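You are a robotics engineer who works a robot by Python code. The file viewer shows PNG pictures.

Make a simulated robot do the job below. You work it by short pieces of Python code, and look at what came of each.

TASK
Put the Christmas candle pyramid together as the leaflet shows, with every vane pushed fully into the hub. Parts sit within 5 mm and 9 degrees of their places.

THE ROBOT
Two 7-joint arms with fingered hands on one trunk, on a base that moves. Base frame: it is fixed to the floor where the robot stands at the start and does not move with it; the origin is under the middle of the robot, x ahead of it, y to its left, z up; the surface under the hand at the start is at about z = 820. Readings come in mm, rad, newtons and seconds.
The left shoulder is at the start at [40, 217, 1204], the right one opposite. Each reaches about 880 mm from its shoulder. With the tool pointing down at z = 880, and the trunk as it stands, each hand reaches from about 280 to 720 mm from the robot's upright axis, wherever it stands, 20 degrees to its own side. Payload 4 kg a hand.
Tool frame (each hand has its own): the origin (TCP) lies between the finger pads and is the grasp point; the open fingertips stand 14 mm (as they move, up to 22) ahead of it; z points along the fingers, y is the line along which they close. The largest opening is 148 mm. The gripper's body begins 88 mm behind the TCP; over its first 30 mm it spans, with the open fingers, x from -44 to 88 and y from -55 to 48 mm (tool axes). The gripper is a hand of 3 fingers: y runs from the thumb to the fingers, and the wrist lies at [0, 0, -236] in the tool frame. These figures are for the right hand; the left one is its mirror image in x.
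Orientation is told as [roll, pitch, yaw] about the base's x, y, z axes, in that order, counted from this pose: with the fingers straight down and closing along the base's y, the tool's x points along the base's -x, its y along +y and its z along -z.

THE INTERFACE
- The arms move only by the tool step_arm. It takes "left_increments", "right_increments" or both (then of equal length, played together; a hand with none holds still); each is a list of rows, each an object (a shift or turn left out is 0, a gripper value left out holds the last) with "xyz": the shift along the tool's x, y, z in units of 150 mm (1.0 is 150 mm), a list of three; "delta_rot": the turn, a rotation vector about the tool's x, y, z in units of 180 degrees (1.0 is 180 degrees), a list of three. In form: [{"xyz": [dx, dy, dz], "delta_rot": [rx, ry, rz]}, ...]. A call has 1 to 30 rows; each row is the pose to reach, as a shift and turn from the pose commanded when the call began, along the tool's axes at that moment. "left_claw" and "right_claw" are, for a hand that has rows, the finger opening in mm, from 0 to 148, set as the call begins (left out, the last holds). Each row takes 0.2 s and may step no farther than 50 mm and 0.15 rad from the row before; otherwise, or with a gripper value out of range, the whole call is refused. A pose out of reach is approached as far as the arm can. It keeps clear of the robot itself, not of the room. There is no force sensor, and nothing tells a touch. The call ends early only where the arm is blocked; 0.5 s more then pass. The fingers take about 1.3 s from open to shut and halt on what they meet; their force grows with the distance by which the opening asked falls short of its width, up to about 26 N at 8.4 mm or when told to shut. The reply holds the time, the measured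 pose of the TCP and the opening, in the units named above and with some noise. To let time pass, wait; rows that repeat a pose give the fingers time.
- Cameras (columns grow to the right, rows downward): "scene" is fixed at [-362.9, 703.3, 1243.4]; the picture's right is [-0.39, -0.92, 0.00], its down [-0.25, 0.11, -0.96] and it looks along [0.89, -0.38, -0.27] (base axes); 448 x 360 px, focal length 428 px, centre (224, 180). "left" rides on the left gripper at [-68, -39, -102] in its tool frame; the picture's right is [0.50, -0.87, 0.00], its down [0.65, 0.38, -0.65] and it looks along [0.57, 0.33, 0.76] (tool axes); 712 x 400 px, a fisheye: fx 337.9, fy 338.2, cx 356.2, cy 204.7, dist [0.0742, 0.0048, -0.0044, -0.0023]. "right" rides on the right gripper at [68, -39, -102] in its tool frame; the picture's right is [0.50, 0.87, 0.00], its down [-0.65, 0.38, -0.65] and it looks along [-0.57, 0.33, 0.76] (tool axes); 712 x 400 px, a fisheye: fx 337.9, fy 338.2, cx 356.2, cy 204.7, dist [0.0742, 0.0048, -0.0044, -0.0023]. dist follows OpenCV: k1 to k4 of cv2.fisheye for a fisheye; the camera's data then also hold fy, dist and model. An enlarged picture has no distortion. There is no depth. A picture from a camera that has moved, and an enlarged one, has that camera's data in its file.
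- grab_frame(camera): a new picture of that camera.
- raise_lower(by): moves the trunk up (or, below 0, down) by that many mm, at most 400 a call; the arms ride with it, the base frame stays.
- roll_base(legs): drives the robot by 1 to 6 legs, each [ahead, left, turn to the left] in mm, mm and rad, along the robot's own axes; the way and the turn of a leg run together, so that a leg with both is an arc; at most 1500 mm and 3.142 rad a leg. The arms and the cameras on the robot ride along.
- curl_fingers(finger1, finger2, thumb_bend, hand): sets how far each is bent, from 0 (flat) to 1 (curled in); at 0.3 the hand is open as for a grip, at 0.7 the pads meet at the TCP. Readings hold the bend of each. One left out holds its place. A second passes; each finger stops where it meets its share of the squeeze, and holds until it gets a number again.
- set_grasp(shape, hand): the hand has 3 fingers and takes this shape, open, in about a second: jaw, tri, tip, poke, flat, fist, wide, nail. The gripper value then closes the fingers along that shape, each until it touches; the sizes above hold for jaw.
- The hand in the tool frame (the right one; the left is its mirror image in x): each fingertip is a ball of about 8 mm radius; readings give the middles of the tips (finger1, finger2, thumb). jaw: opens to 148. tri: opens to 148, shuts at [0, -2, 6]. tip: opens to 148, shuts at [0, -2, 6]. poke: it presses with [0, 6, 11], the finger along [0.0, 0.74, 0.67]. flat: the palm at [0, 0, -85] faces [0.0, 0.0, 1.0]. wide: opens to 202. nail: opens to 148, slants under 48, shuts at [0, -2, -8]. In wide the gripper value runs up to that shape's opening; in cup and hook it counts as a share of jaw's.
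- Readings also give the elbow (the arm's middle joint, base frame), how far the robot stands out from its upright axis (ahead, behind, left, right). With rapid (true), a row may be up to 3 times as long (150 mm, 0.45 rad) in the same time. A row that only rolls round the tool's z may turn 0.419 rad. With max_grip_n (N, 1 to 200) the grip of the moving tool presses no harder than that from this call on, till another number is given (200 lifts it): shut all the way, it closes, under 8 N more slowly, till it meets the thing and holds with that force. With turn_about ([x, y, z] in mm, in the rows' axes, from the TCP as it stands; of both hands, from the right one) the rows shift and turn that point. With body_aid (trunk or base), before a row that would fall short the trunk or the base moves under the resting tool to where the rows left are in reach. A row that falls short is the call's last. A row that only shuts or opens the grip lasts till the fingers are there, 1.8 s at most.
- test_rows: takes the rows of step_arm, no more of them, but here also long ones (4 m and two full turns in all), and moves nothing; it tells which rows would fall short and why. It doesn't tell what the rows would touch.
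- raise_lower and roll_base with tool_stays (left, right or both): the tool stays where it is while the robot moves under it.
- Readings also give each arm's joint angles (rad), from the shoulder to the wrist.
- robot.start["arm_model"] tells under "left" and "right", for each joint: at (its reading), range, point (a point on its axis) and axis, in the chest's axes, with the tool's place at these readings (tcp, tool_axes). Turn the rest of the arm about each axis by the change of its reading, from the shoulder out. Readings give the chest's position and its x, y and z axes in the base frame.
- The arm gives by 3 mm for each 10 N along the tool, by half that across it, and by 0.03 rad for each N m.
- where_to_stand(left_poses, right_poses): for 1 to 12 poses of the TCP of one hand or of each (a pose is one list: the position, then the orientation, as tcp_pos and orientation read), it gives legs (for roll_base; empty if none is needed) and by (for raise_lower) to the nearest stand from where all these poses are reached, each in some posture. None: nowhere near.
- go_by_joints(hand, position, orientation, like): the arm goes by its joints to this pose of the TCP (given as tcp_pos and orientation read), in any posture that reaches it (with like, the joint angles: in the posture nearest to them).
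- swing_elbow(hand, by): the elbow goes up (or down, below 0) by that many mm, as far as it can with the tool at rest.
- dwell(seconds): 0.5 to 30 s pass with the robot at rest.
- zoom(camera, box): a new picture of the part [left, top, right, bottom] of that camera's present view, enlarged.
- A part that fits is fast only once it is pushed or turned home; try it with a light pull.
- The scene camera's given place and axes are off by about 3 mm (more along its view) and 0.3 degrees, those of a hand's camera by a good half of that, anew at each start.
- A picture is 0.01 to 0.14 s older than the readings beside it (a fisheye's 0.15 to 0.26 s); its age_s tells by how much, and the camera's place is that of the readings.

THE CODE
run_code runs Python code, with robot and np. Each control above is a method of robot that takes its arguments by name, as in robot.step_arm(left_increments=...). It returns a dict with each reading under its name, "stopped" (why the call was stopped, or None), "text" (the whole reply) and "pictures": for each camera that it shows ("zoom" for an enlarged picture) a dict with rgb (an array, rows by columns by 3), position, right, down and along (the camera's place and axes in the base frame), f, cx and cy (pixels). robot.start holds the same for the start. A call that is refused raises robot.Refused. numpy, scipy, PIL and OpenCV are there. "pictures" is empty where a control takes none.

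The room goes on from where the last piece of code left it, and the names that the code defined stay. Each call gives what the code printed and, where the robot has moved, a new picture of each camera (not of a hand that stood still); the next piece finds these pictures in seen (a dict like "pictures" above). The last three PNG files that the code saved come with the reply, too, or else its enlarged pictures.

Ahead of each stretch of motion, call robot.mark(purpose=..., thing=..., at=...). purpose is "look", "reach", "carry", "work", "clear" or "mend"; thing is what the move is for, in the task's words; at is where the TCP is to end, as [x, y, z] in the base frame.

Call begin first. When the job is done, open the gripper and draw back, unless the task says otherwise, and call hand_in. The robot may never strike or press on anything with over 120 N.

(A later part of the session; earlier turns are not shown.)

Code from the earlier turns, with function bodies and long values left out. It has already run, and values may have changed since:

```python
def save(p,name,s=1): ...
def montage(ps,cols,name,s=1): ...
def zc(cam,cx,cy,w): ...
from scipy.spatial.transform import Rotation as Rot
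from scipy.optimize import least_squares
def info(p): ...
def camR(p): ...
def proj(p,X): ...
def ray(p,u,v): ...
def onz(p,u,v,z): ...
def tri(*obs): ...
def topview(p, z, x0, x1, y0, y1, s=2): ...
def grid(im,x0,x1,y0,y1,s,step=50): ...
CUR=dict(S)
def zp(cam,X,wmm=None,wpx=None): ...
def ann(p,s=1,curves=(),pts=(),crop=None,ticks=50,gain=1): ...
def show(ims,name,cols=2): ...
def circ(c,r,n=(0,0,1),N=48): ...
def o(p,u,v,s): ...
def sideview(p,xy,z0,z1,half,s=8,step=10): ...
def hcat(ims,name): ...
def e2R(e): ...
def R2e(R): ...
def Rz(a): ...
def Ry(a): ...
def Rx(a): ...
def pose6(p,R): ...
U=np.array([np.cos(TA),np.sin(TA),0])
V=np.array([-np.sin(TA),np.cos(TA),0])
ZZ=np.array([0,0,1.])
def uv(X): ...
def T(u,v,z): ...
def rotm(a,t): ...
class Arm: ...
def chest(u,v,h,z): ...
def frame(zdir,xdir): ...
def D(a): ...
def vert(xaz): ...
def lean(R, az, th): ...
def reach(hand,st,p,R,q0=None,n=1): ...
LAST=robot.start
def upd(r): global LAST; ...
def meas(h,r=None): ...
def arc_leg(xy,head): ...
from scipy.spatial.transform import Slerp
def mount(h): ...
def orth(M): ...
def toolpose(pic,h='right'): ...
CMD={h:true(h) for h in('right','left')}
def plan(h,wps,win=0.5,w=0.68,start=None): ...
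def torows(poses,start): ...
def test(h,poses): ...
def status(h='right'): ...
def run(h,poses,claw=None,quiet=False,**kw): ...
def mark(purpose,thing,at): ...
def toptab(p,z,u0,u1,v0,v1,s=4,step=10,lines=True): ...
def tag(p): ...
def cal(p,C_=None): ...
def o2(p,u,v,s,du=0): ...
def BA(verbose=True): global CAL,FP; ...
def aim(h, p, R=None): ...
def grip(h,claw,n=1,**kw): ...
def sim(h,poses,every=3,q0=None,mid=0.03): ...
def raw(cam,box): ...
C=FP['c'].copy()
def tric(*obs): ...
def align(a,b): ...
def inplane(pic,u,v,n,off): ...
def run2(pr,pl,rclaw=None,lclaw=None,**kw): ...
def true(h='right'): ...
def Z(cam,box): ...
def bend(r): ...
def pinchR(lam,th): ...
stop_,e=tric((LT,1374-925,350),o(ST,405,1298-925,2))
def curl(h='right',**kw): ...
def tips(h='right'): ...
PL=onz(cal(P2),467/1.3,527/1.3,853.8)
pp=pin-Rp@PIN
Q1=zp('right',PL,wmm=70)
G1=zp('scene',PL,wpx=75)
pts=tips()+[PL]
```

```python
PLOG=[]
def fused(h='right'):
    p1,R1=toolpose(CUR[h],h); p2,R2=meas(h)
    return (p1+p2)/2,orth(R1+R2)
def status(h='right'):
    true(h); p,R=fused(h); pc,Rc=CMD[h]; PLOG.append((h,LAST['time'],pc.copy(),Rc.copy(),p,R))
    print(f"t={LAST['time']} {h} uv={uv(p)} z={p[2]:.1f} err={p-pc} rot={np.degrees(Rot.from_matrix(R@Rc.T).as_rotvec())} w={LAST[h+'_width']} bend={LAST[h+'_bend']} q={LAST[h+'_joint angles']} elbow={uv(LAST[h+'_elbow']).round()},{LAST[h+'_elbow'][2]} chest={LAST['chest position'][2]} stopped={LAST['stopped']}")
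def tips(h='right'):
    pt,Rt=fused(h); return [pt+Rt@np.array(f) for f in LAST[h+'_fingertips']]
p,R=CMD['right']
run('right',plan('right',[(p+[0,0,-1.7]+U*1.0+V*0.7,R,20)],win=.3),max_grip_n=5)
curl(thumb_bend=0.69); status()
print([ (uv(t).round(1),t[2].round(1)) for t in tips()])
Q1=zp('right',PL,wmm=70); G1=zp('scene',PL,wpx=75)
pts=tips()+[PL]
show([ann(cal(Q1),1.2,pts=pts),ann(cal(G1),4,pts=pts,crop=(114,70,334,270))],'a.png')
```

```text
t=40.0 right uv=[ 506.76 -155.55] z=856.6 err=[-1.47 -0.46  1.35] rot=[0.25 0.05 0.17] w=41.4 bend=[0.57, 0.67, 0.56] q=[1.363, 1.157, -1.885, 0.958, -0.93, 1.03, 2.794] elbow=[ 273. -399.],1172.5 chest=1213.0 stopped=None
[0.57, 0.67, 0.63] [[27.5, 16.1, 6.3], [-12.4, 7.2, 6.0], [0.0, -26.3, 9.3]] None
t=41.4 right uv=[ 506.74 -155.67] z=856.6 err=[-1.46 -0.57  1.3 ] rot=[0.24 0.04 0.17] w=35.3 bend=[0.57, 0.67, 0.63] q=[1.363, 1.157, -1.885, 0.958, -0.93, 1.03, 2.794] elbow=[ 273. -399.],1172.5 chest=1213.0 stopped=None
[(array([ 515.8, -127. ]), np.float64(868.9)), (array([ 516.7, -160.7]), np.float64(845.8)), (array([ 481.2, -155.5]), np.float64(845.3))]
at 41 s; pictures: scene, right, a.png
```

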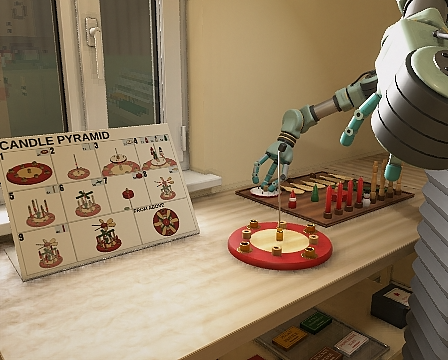

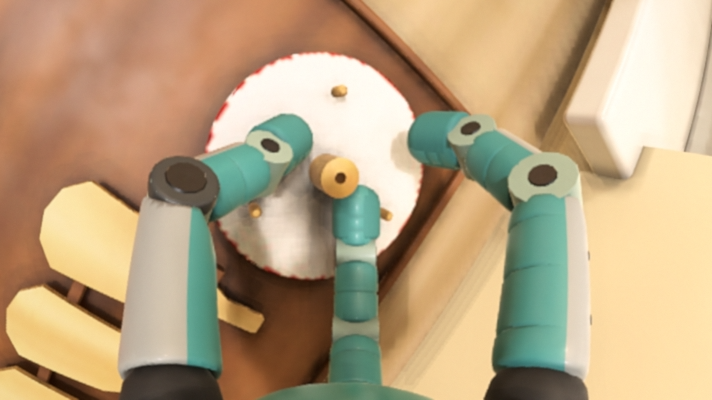

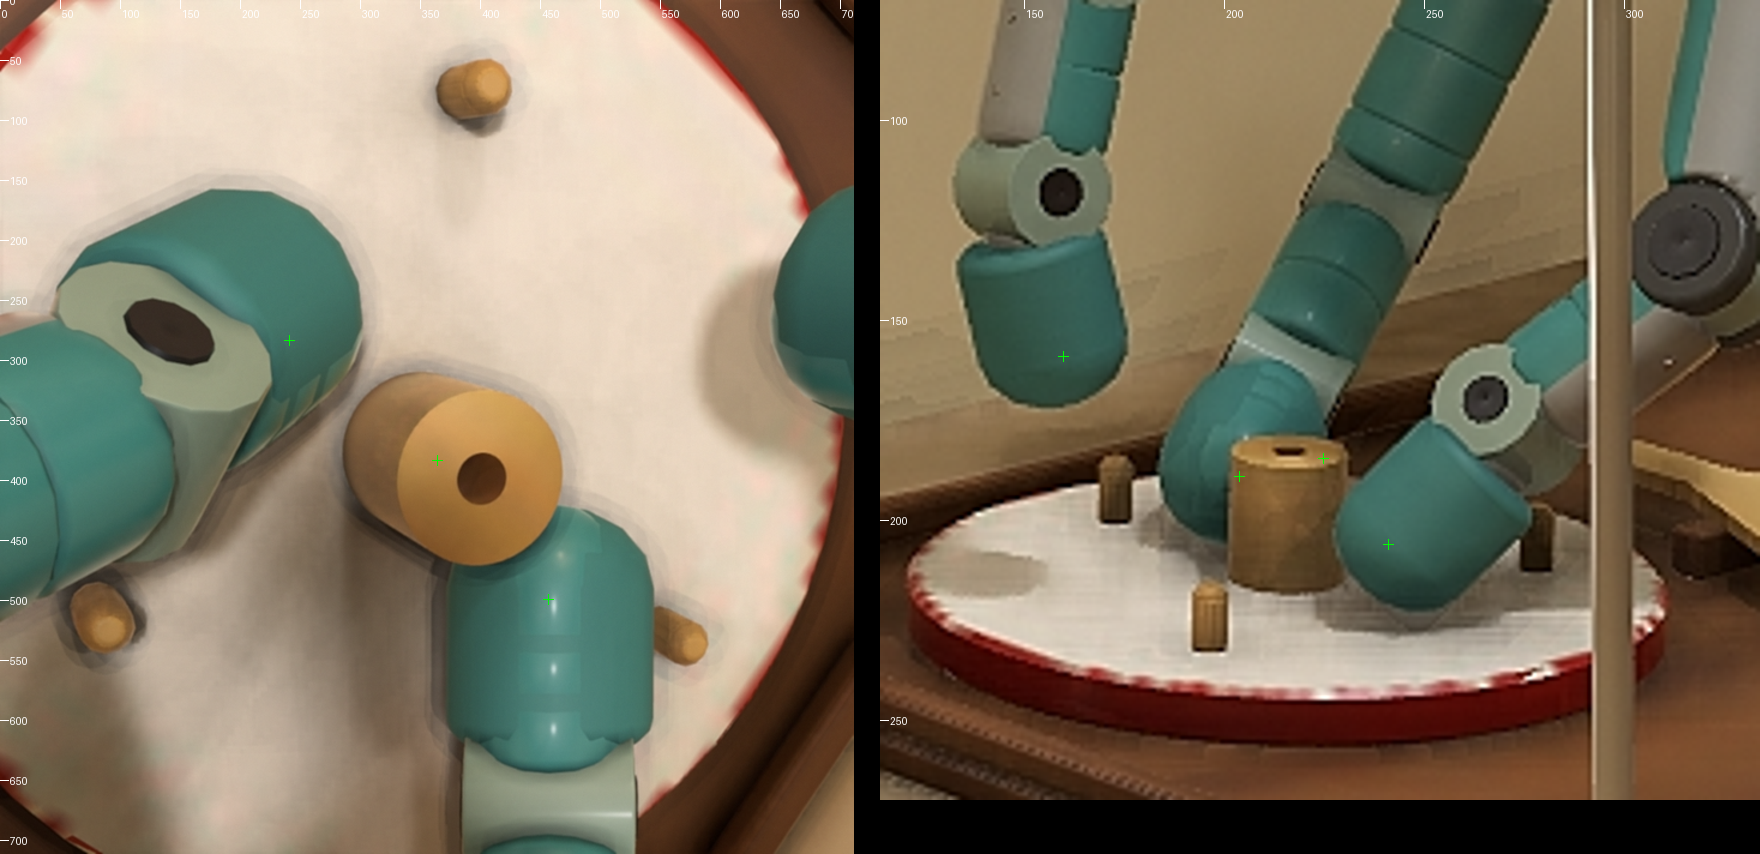

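```python
def dwell(s=0.5):
    r=upd(robot.dwell(seconds=s)); print(r['time'],r['right_bend'],r['right_fingertips']); return r
dwell(); status()
print([ (uv(t).round(1),t[2].round(1)) for t in tips()])
Q1=zp('right',PL,wmm=70); G1=zp('scene',PL,wpx=75)
pts=tips()+[PL]
show([ann(cal(Q1),1.2,pts=pts),ann(cal(G1),4,pts=pts,crop=(114,70,334,270))],'a.png')
```

```text
41.9 [0.57, 0.67, 0.66] [[27.5, 16.1, 6.3], [-12.4, 7.2, 6.0], [-0.2, -19.5, 7.3]]
t=41.9 right uv=[ 506.64 -155.64] z=856.5 err=[-1.57 -0.58  1.25] rot=[0.24 0.04 0.17] w=29.8 bend=[0.57, 0.67, 0.66] q=[1.363, 1.157, -1.885, 0.958, -0.93, 1.03, 2.794] elbow=[ 273. -399.],1172.5 chest=1213.0 stopped=None
[(array([ 515.7, -127. ]), np.float64(868.9)), (array([ 516.6, -160.7]), np.float64(845.7)), (array([ 487.8, -155.4]), np.float64(847.7))]
at 42 s; pictures: scene, right, a.png
```

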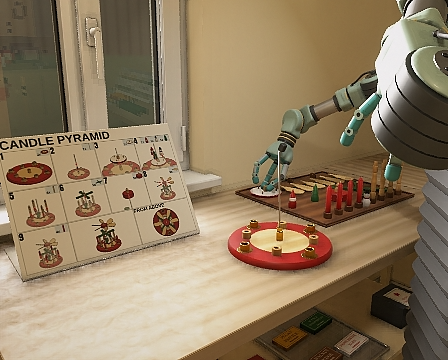

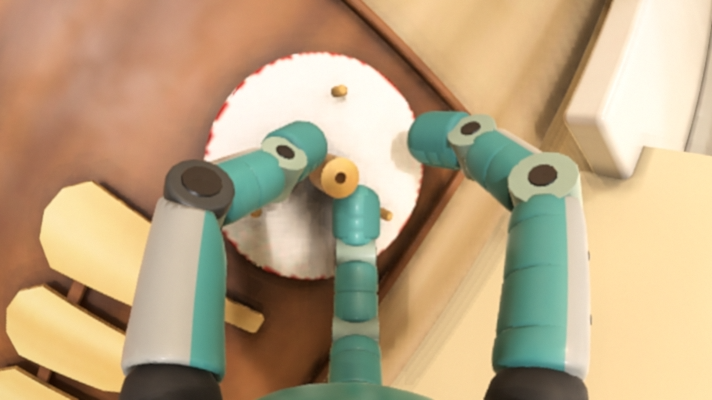

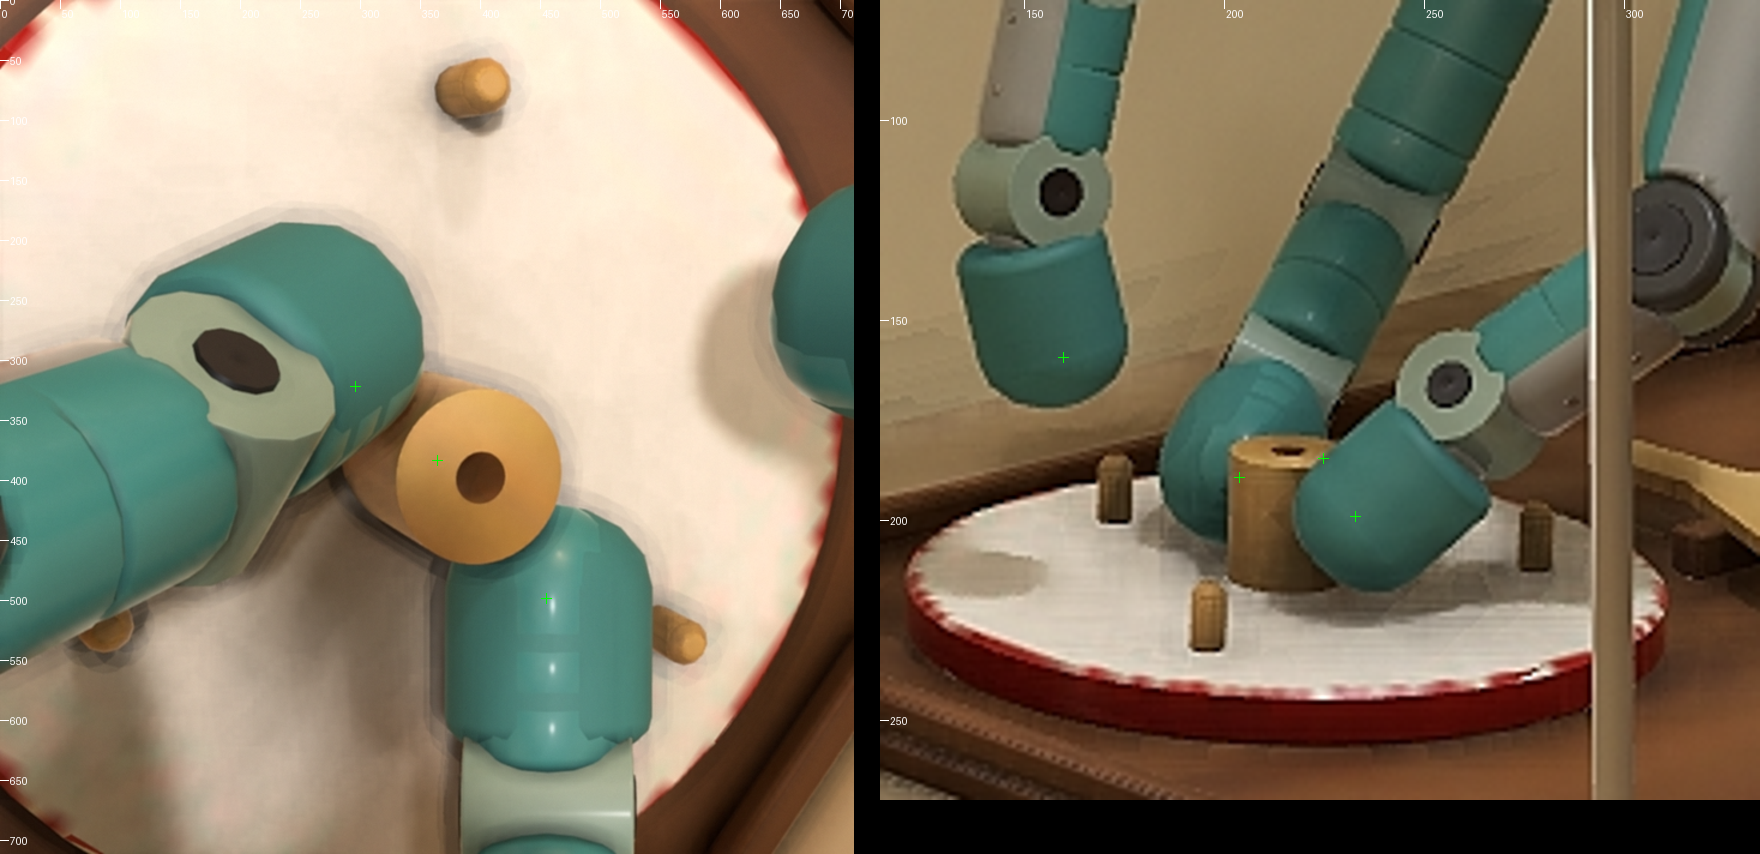

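```python
dwell(1.0); status()
print([ (uv(t).round(1),t[2].round(1)) for t in tips()])
Q1=zp('right',PL,wmm=70); G1=zp('scene',PL,wpx=75)
pts=tips()+[PL]
show([ann(cal(Q1),1.2,pts=pts),ann(cal(G1),4,pts=pts,crop=(114,70,334,270))],'a.png')
```

```text
43.0 [0.57, 0.65, 0.68] [[27.5, 16.1, 6.3], [-12.0, 9.1, 6.8], [0.0, -14.4, 6.7]]
t=43.0 right uv=[ 506.59 -155.45] z=856.7 err=[-1.67 -0.4   1.47] rot=[0.25 0.02 0.18] w=25.4 bend=[0.57, 0.65, 0.68] q=[1.363, 1.157, -1.885, 0.96, -0.932, 1.03, 2.794] elbow=[ 273. -399.],1172.5 chest=1213.1 stopped=None
[(array([ 515.7, -126.8]), np.float64(869.1)), (array([ 518.3, -159.3]), np.float64(845.8)), (array([ 492.6, -154.4]), np.float64(849.3))]
at 43 s; pictures: scene, right, a.png
```

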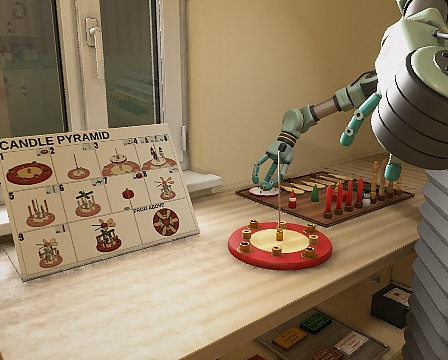

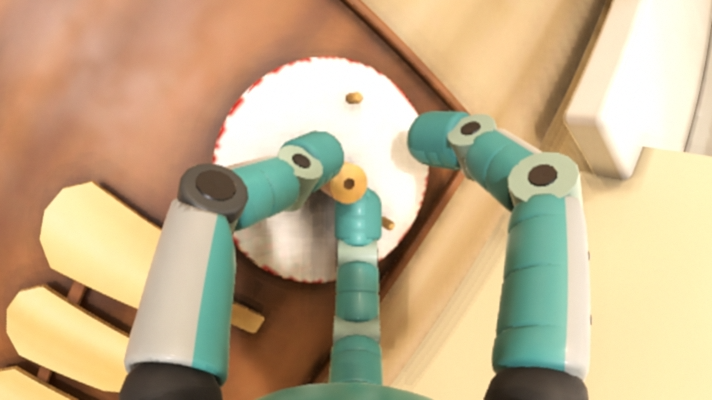

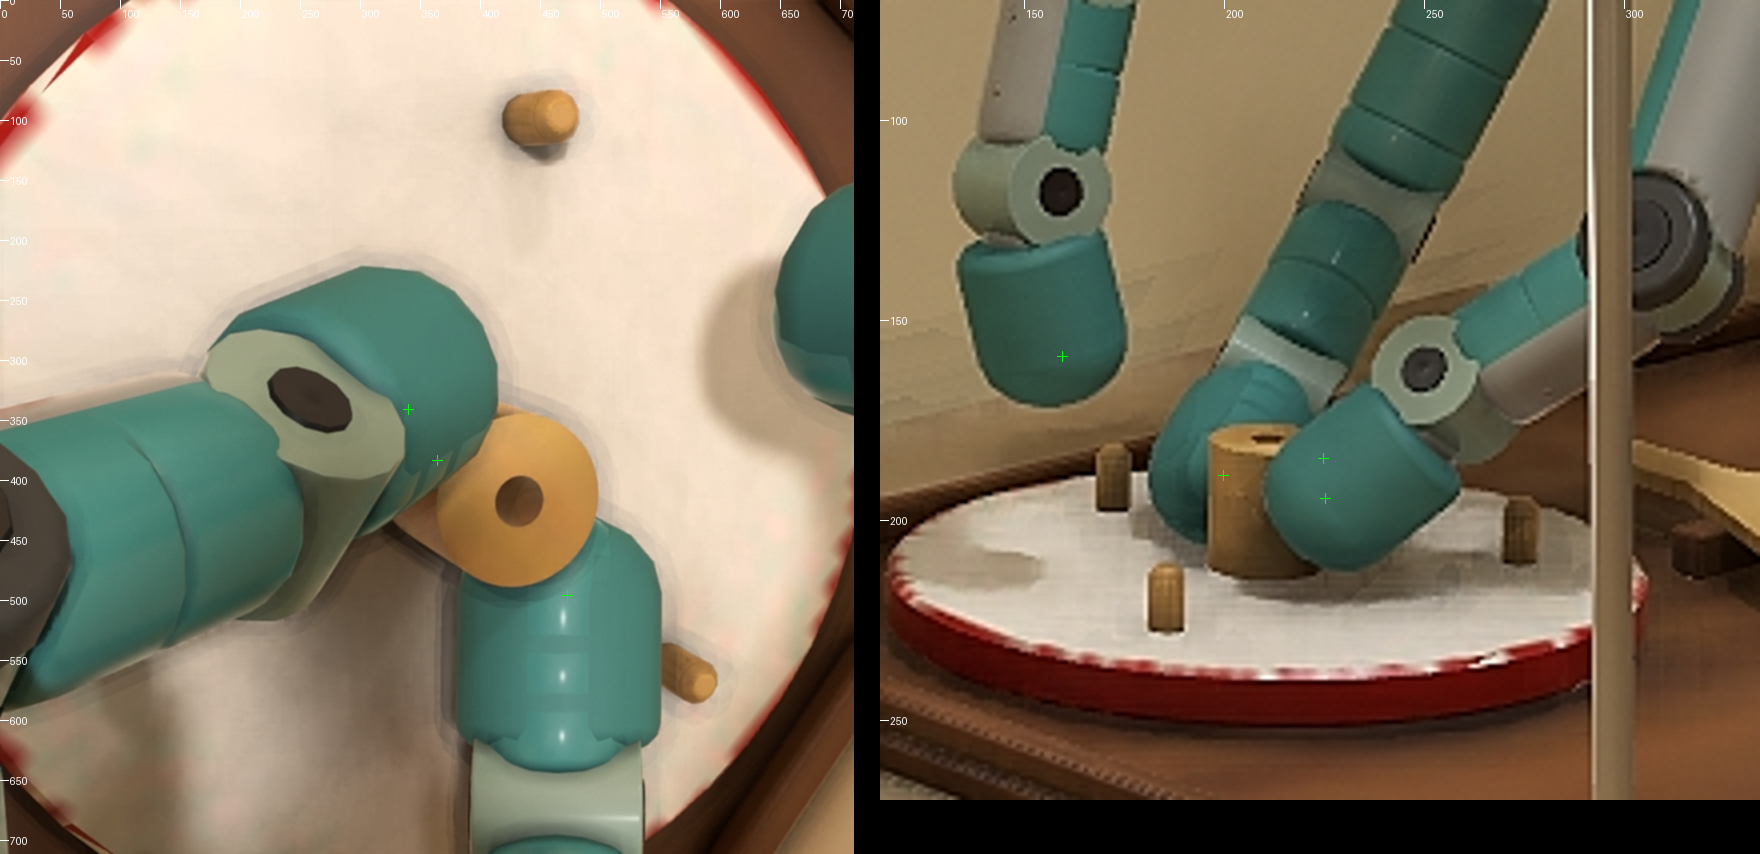

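```python
mark('carry','turntable plate',C+[0,0,32])
p,R=CMD['right']
r=run('right',plan('right',[(p+[0,0,8],R,30),(p+[0,0,28],R,60)])); print(r['right_fingertips'])
pt,Rt=fused(); X=pt+Rt@np.array([-6,-2.7,6.7])
Q1=zp('right',X,wmm=90); G1=zp('scene',X,wpx=75)
show([ann(cal(Q1),1.3),ann(cal(G1),4,crop=(114,70,334,270))],'a.png')
```

```text
t=44.5 right uv=[ 506.69 -154.72] z=884.3 err=[-1.75  0.33  1.04] rot=[0.28 0.02 0.15] w=24.0 bend=[0.57, 0.64, 0.68] q=[1.447, 1.19, -1.906, 1.018, -1.0, 1.058, 2.859] elbow=[ 272. -413.],1184.2 chest=1213.0 stopped=None
[[27.5, 16.1, 6.3], [-14.9, 9.5, 8.2], [0.2, -11.6, 5.8]]
at 45 s; pictures: scene, right, a.png
```

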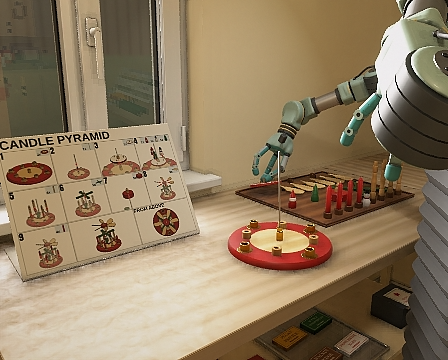

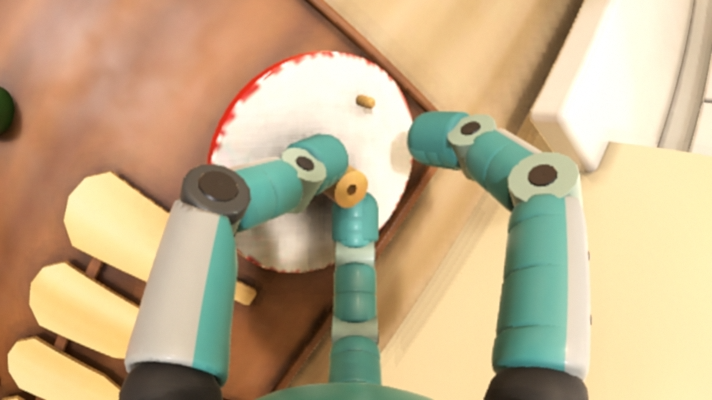

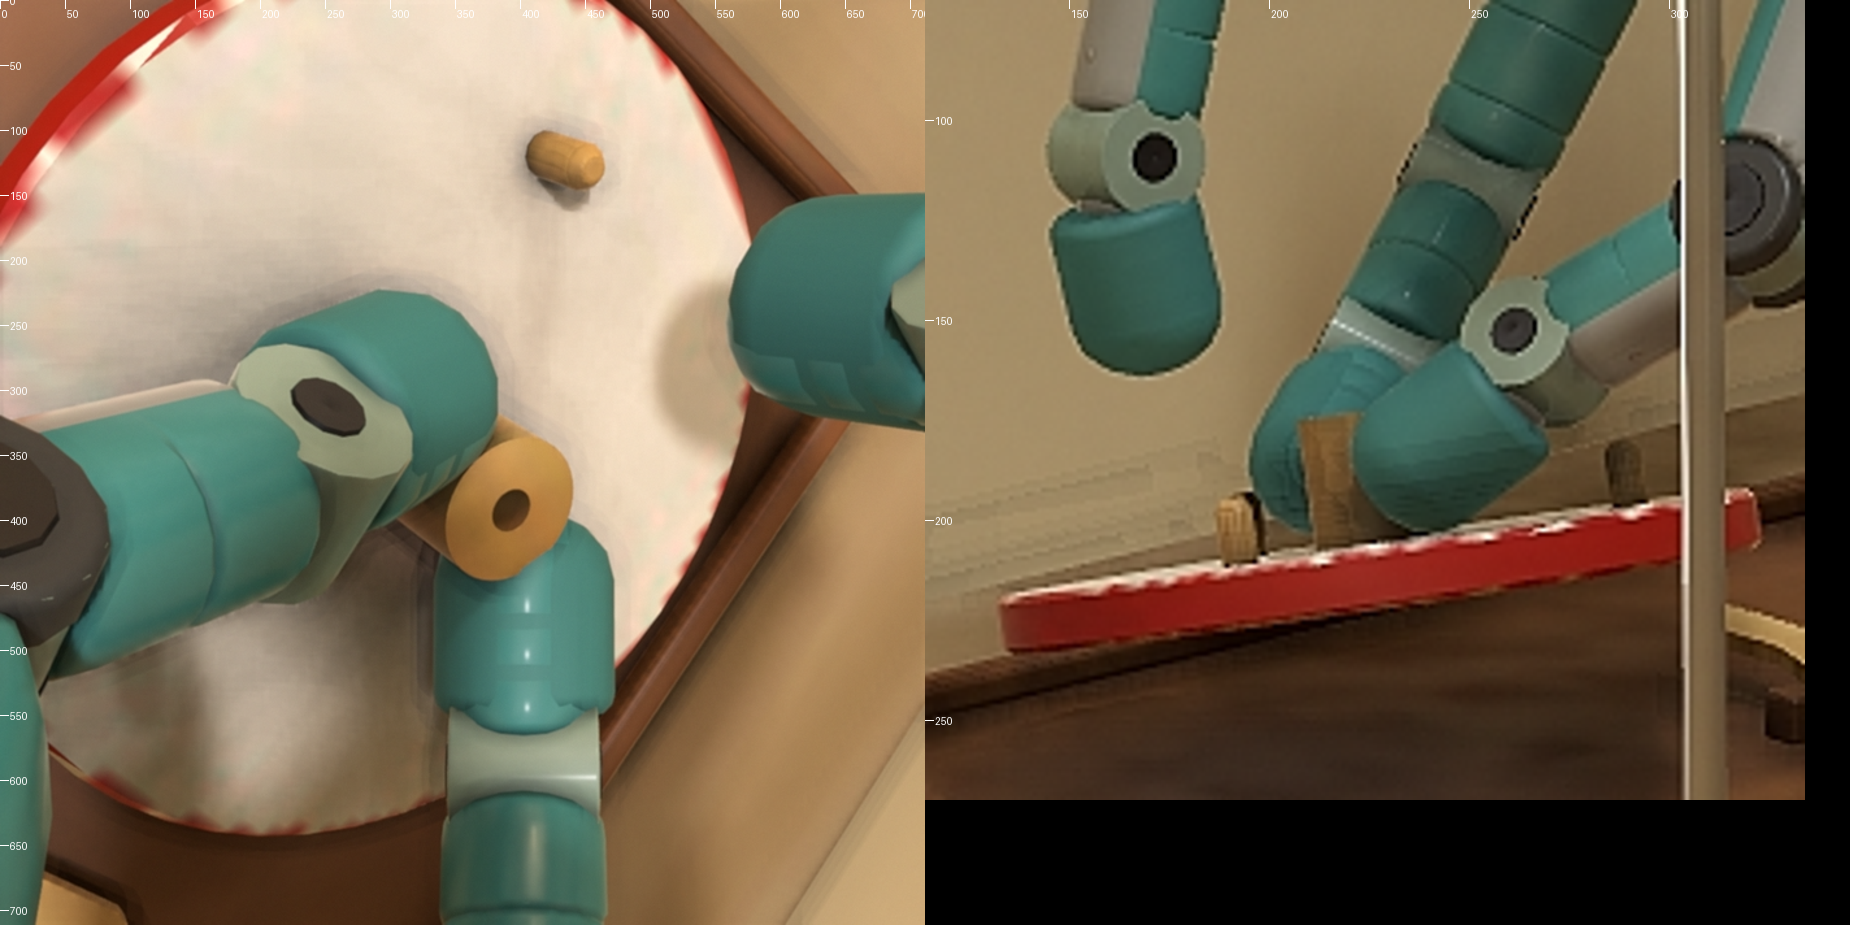

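```python
Qa=Z('right',[200,30,450,280])
dwell(1.0); true(); Qb=Z('right',[200,30,450,280]); G1=zp('scene',X,wpx=75)
show([ann(Qa,1.3),ann(Qb,1.3)],'a.png'); ann(G1,5,crop=(114,110,334,250)).save('b.png')
```

```text
45.5 [0.57, 0.64, 0.68] [[27.5, 16.1, 6.3], [-14.9, 9.5, 8.2], [0.2, -11.6, 5.8]]
at 46 s; pictures: scene, a.png, b.png
```

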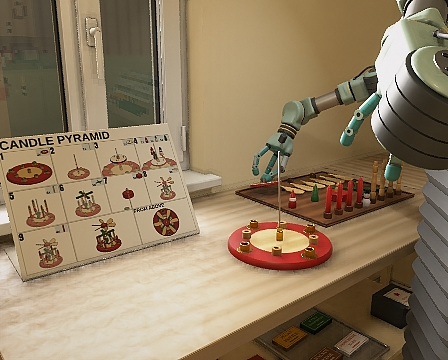

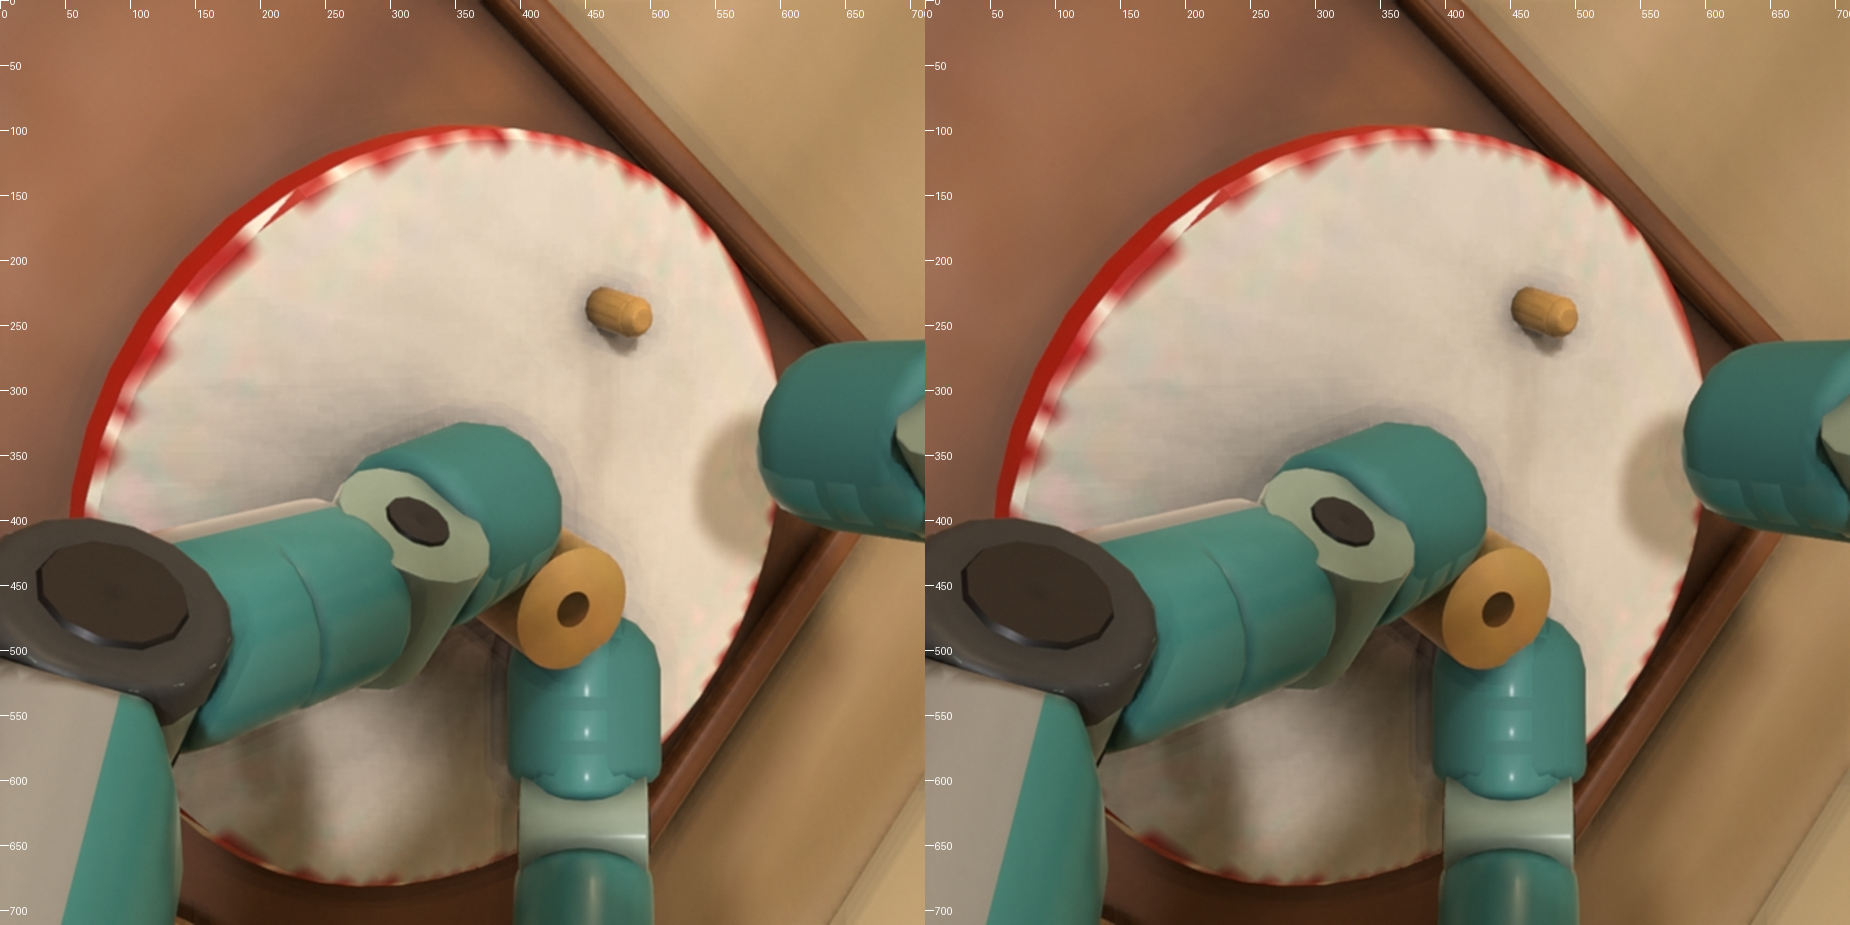

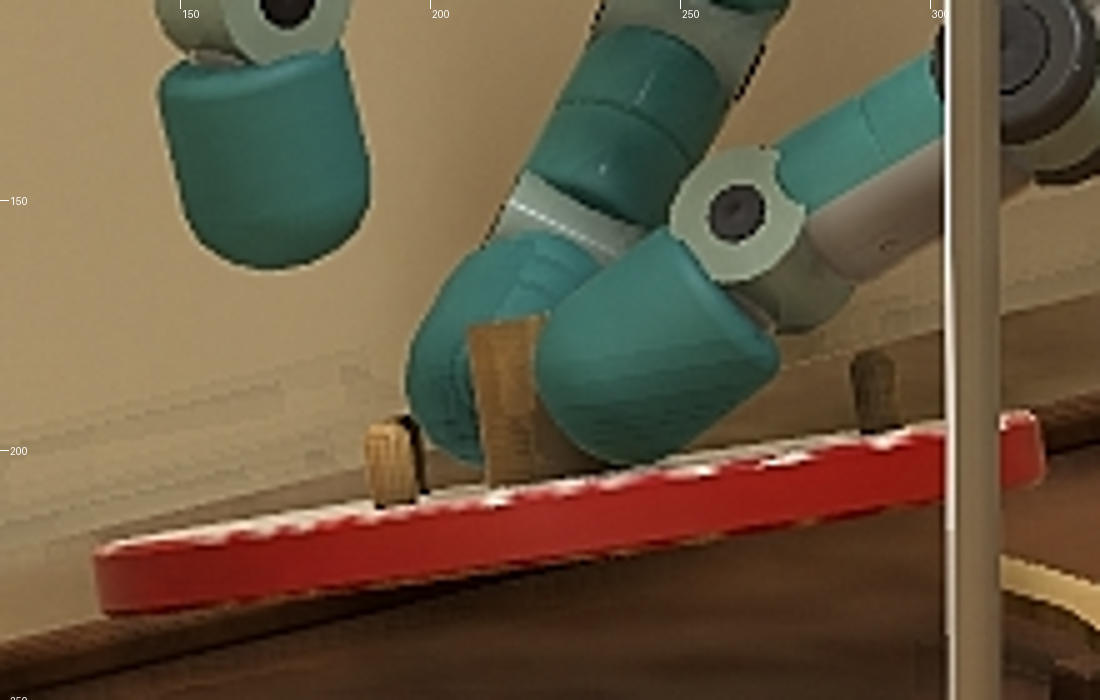

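```python
def circ_res(pic,c,n,r,pts):
    # px distance of picked points from a projected circle
    q=proj(pic,circ(c,r,n,240)); out=[]
    for p_ in pts:
        a=q[:-1];b=q[1:];d=b-a; t=np.clip(((p_-a)*d).sum(1)/(d*d).sum(1),0,1); e=a+d*t[:,None]-p_; i=np.argmin((e*e).sum(1))
        out.append(np.cross(d[i]/np.linalg.norm(d[i]),e[i]))
    return out
def ax2(a,b): n=np.array([a,b,1.]); return n/np.linalg.norm(n)
Qc=cal(Qb); Gc=cal(G1)
rimT=np.array([(520,128),(640,175),(720,250),(770,360),(762,560),(720,670),(680,725),(480,872),(360,885),(260,863),(190,815)])/1.3
rimB=np.array([(72,500),(100,390),(150,305),(230,220),(330,157),(430,128)])/1.3
sc=lambda u,v:np.array([u/5+114,v/5+110])
def res(x):
    c=x[:3]; n=ax2(*x[3:5]); hb=x[5]; r=[]
    r+=circ_res(Qc,c,n,x[6],rimT)+circ_res(Qc,c-n*6.5,n,x[6],rimB)
    r+=list(2*(proj(Qc,c+n*hb)[0]-np.array([573,609])/1.3))
    G=dict(Gc); G['position']=Gc['position']+x[7:10]
    r+=[3*e for e in circ_res(G,c,n,x[6],[sc(97,549),sc(250,520),sc(800,442),sc(1030,412)])]
    r+=list(x[7:10]/0.7)+[(x[6]-52)/0.3,(hb-18.3)/0.5]
    return r
s=least_squares(res,np.r_[X-[0,0,10],0.3,0.1,18.3,52,0,0,0]); print(s.x,np.round(s.fun,1))
nP=ax2(*s.x[3:5]); cP=s.x[:3]; pt,Rt=toolpose(Qb)
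nT=Rt.T@nP; cT=Rt.T@(cP-pt); print('tilt',np.degrees(np.arccos(nP[2])),'axis tool',nT,'centre tool',cT)
for f in LAST['right_fingertips']: d=np.array(f)-cT; print('tip height',d@nT,'radial',np.linalg.norm(d-nT*(d@nT)))
for h in range(20,200,20):
    q=cT+nT*h; print(h,q,'r',np.hypot(*q[:2]).round(1),'f1 radial/lateral',(q@[.866,.5,0]).round(1),(q@[-.5,.866,0]).round(1))
```

```text
[820.16  49.25 862.47   0.32   0.03  18.44  51.35  -0.15   0.53  -1.53] [-3.5  2.9  2.7  1.1  0.8 -3.1 -1.7 -3.5  0.8  1.4  4.5 -0.7 -2.2 -0.1  1.1  0.6 -1.1  0.2 -0.5 -0.7  1.3  4.5 -2.1 -0.2  0.8 -2.2 -2.2  0.3]
tilt 17.594432957427134 axis tool [ 0.43  0.41 -0.8 ] centre tool [-11.69  -7.09  18.01]
tip height 35.69618527770423 radial 30.60586052052914
tip height 13.40406520413063 radial 14.219373892264787
tip height 13.013441546367869 radial 11.89195834698263
20 [-3.19  1.19  1.92] r 3.4 f1 radial/lateral -2.2 2.6
40 [  5.32   9.48 -14.18] r 10.9 f1 radial/lateral 9.3 5.6
60 [ 13.82  17.77 -30.27] r 22.5 f1 radial/lateral 20.9 8.5
80 [ 22.33  26.05 -46.37] r 34.3 f1 radial/lateral 32.4 11.4
100 [ 30.83  34.34 -62.46] r 46.1 f1 radial/lateral 43.9 14.3
120 [ 39.33  42.63 -78.55] r 58.0 f1 radial/lateral 55.4 17.2
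140 [ 47.84  50.91 -94.65] r 69.9 f1 radial/lateral 66.9 20.2
160 [  56.34   59.2  -110.74] r 81.7 f1 radial/lateral 78.4 23.1
180 [  64.85   67.49 -126.84] r 93.6 f1 radial/lateral 89.9 26.0
at 46 s; pictures: none, as the robot has not moved
```

```python
# peg direction in the tool frame
o_,d=ray(Qc,640/1.3,318/1.3); Xp=o_+d*(((cP+nP*9)-o_)@nP)/(d@nP); pegT=Rt.T@(Xp-cP-nP*9); print('peg r',np.linalg.norm(pegT))
def az(w): return np.degrees(np.arctan2(w@V,w@U))%360
Rlev=align(Rt@nT,ZZ)@Rt; print('peg az',az(Rlev@pegT))
C=FP['c'].copy(); piv=C-[0,0,11]; sdir=(stop_-piv)/np.linalg.norm(stop_-piv)
dA=(205.5-az(Rlev@pegT)); print(dA)
Rpl=Rz(dA)@Rlev; Rh=align(ZZ,sdir)@Rpl
uT=cT-nT*7.5   # underside centre
def est(h='right',n=3):
    L_=[e for e in PLOG if e[0]==h][-n:]
    dp=np.mean([e[4]-e[2] for e in L_],0); dr=np.mean([Rot.from_matrix(e[5]@e[3].T).as_rotvec() for e in L_],0)
    return dp,Rot.from_rotvec(dr).as_matrix()
def aim(h,p,R):
    dp,dR=est(h); return np.array(p)-dp,dR.T@R
hp,hR=aim('right',stop_+sdir*20-Rh@uT,Rh)
p,R=CMD['right']; R1=aim('right',p,Rlev)[1]; Sm=Slerp([0,1],Rot.from_matrix([R1,hR]))
path=plan('right',[(p+[0,0,45],R1,90,.4),(T(400,-70,1060),Sm(.45).as_matrix(),170,.55),(hp+U*70-V*50+[0,0,15],Sm(.9).as_matrix(),170,.55),(hp,hR,90,.4)],win=.7)
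sim('right',path); test('right',path)
```

```text
peg r 34.86973169229655
peg az 107.68163944958096
97.81836055041904
0 [ 508. -155.] 885.0 [ 1.44  1.17 -1.9   1.   -1.01  1.06  2.86] e 0.0 elb [ 273. -406.] 1182.0 wr [ 505. -289.] 1079.0
3 [ 508. -155.] 909.0 [ 1.64  1.26 -2.07  1.24 -1.11  0.82  2.97] e 26.9 elb [ 264. -435.] 1208.0 wr [ 474. -285.] 1103.0
6 [ 489. -140.] 952.0 [ 2.09  1.24 -2.54  1.43 -1.03  0.68  2.97] e 24.2 elb [ 258. -441.] 1258.0 wr [ 449. -270.] 1147.0
9 [ 444. -105.] 1006.0 [ 2.11  1.22 -2.39  1.44 -1.11  1.    2.74] e 0.0 elb [ 260. -435.] 1268.0 wr [ 448. -242.] 1198.0
12 [397. -67.] 1056.0 [ 2.1   1.14 -2.25  1.42 -1.13  1.29  2.48] e 0.0 elb [ 267. -406.] 1284.0 wr [ 445. -194.] 1248.0
15 [338. -17.] 1084.0 [ 2.04  1.   -2.14  1.4  -1.14  1.48  2.28] e 0.0 elb [ 277. -356.] 1299.0 wr [ 426. -121.] 1277.0
18 [278.  35.] 1107.0 [ 2.    0.81 -2.04  1.35 -1.14  1.65  2.08] e 0.0 elb [ 278. -289.] 1312.0 wr [394. -35.] 1300.0
21 [228.  75.] 1112.0 [ 1.95  0.68 -1.97  1.32 -1.15  1.72  2.  ] e 0.0 elb [ 273. -237.] 1315.0 wr [357.  29.] 1304.0
24 [191. 101.] 1104.0 [ 1.91  0.6  -1.92  1.34 -1.16  1.7   2.02] e 0.0 elb [ 268. -206.] 1309.0 wr [324.  68.] 1296.0
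26 [182. 107.] 1103.0 [ 1.89  0.58 -1.9   1.33 -1.17  1.71  2.02] e 0.0 elb [ 267. -198.] 1306.0 wr [317.  76.] 1294.0
27 rows: every row is in reach
right fingertips at the last pose, as now bent (base frame): [[415.0, 217.0, 1118.0], [443.0, 239.0, 1094.0], [446.0, 213.0, 1095.0]]
at 46 s; pictures: scene
```

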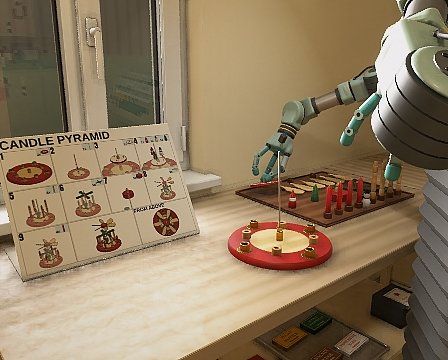

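```python
Sm=Slerp([0,1],Rot.from_matrix([Rz(35)@R1,hR]))
path=plan('right',[(p+[0,0,80]-U*25+V*20,Sm(0).as_matrix(),120,.5),(T(380,-50,1075),Sm(.4).as_matrix(),170,.55),(hp+U*70-V*50+[0,0,15],Sm(.85).as_matrix(),170,.55),(hp,hR,90,.4)],win=.7)
sim('right',path,4); r=test('right',path)
if 'every row' in r['text']:
    r=run('right',path); print(r['right_fingertips'])
    true('left')
    X=stop_+[0,0,22]
    L1=zp('left',X,wmm=125); G1=zp('scene',X,wpx=75); Qd=Z('right',[200,30,450,280])
    pt,Rt=fused(); cur=[circ(pt+Rt@cT,51.5,Rt@nT),circ(pt+Rt@(cT+nT*18.4),8,Rt@nT)]
    show([ann(cal(L1),1.3,curves=cur,pts=[stop_]),ann(cal(Qd),1.3,curves=cur,pts=[stop_])],'a.png'); ann(cal(G1),3,curves=cur,pts=[stop_]).save('b.png')
```

```text
0 [ 508. -155.] 885.0 [ 1.44  1.17 -1.9   0.98 -1.    1.08  2.83] e 0.0 elb [ 274. -404.] 1181.0 wr [ 507. -289.] 1079.0
4 [ 497. -146.] 920.0 [ 1.5   1.19 -1.86  1.03 -1.09  1.18  2.58] e 0.0 elb [ 272. -411.] 1193.0 wr [ 507. -284.] 1111.0
8 [ 473. -127.] 971.0 [ 1.6   1.2  -1.82  1.11 -1.23  1.35  2.3 ] e 0.0 elb [ 272. -413.] 1211.0 wr [ 503. -263.] 1162.0
12 [400. -67.] 1052.0 [ 1.77  1.12 -1.8   1.26 -1.36  1.61  2.22] e 0.0 elb [ 279. -387.] 1244.0 wr [ 472. -184.] 1243.0
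16 [308.  10.] 1099.0 [ 1.83  0.92 -1.76  1.32 -1.38  1.78  2.11] e 0.0 elb [ 287. -316.] 1271.0 wr [418. -70.] 1291.0
20 [228.  74.] 1112.0 [ 1.82  0.71 -1.73  1.32 -1.36  1.84  2.04] e 0.0 elb [ 281. -239.] 1283.0 wr [357.  29.] 1304.0
24 [185. 105.] 1103.0 [ 1.79  0.6  -1.7   1.34 -1.35  1.81  2.06] e 0.0 elb [ 274. -201.] 1278.0 wr [319.  74.] 1294.0
25 [182. 107.] 1103.0 [ 1.79  0.6  -1.7   1.33 -1.35  1.81  2.06] e 0.0 elb [ 273. -199.] 1278.0 wr [317.  76.] 1294.0
26 rows: every row is in reach
right fingertips at the last pose, as now bent (base frame): [[415.0, 217.0, 1118.0], [443.0, 239.0, 1094.0], [446.0, 213.0, 1095.0]]
t=51.8 right uv=[181.69 105.98] z=1104.6 err=[-0.45 -1.14  2.04] rot=[ 0.28 -0.03 -0.22] w=24.1 bend=[0.57, 0.64, 0.68] q=[1.876, 0.613, -1.824, 1.384, -1.229, 1.724, 2.07] elbow=[ 267. -205.],1299.5 chest=1210.8 stopped=None
[[27.5, 16.1, 6.3], [-16.5, 9.4, 8.3], [0.2, -11.6, 5.8]]
at 52 s; pictures: scene, right, a.png, b.png
```

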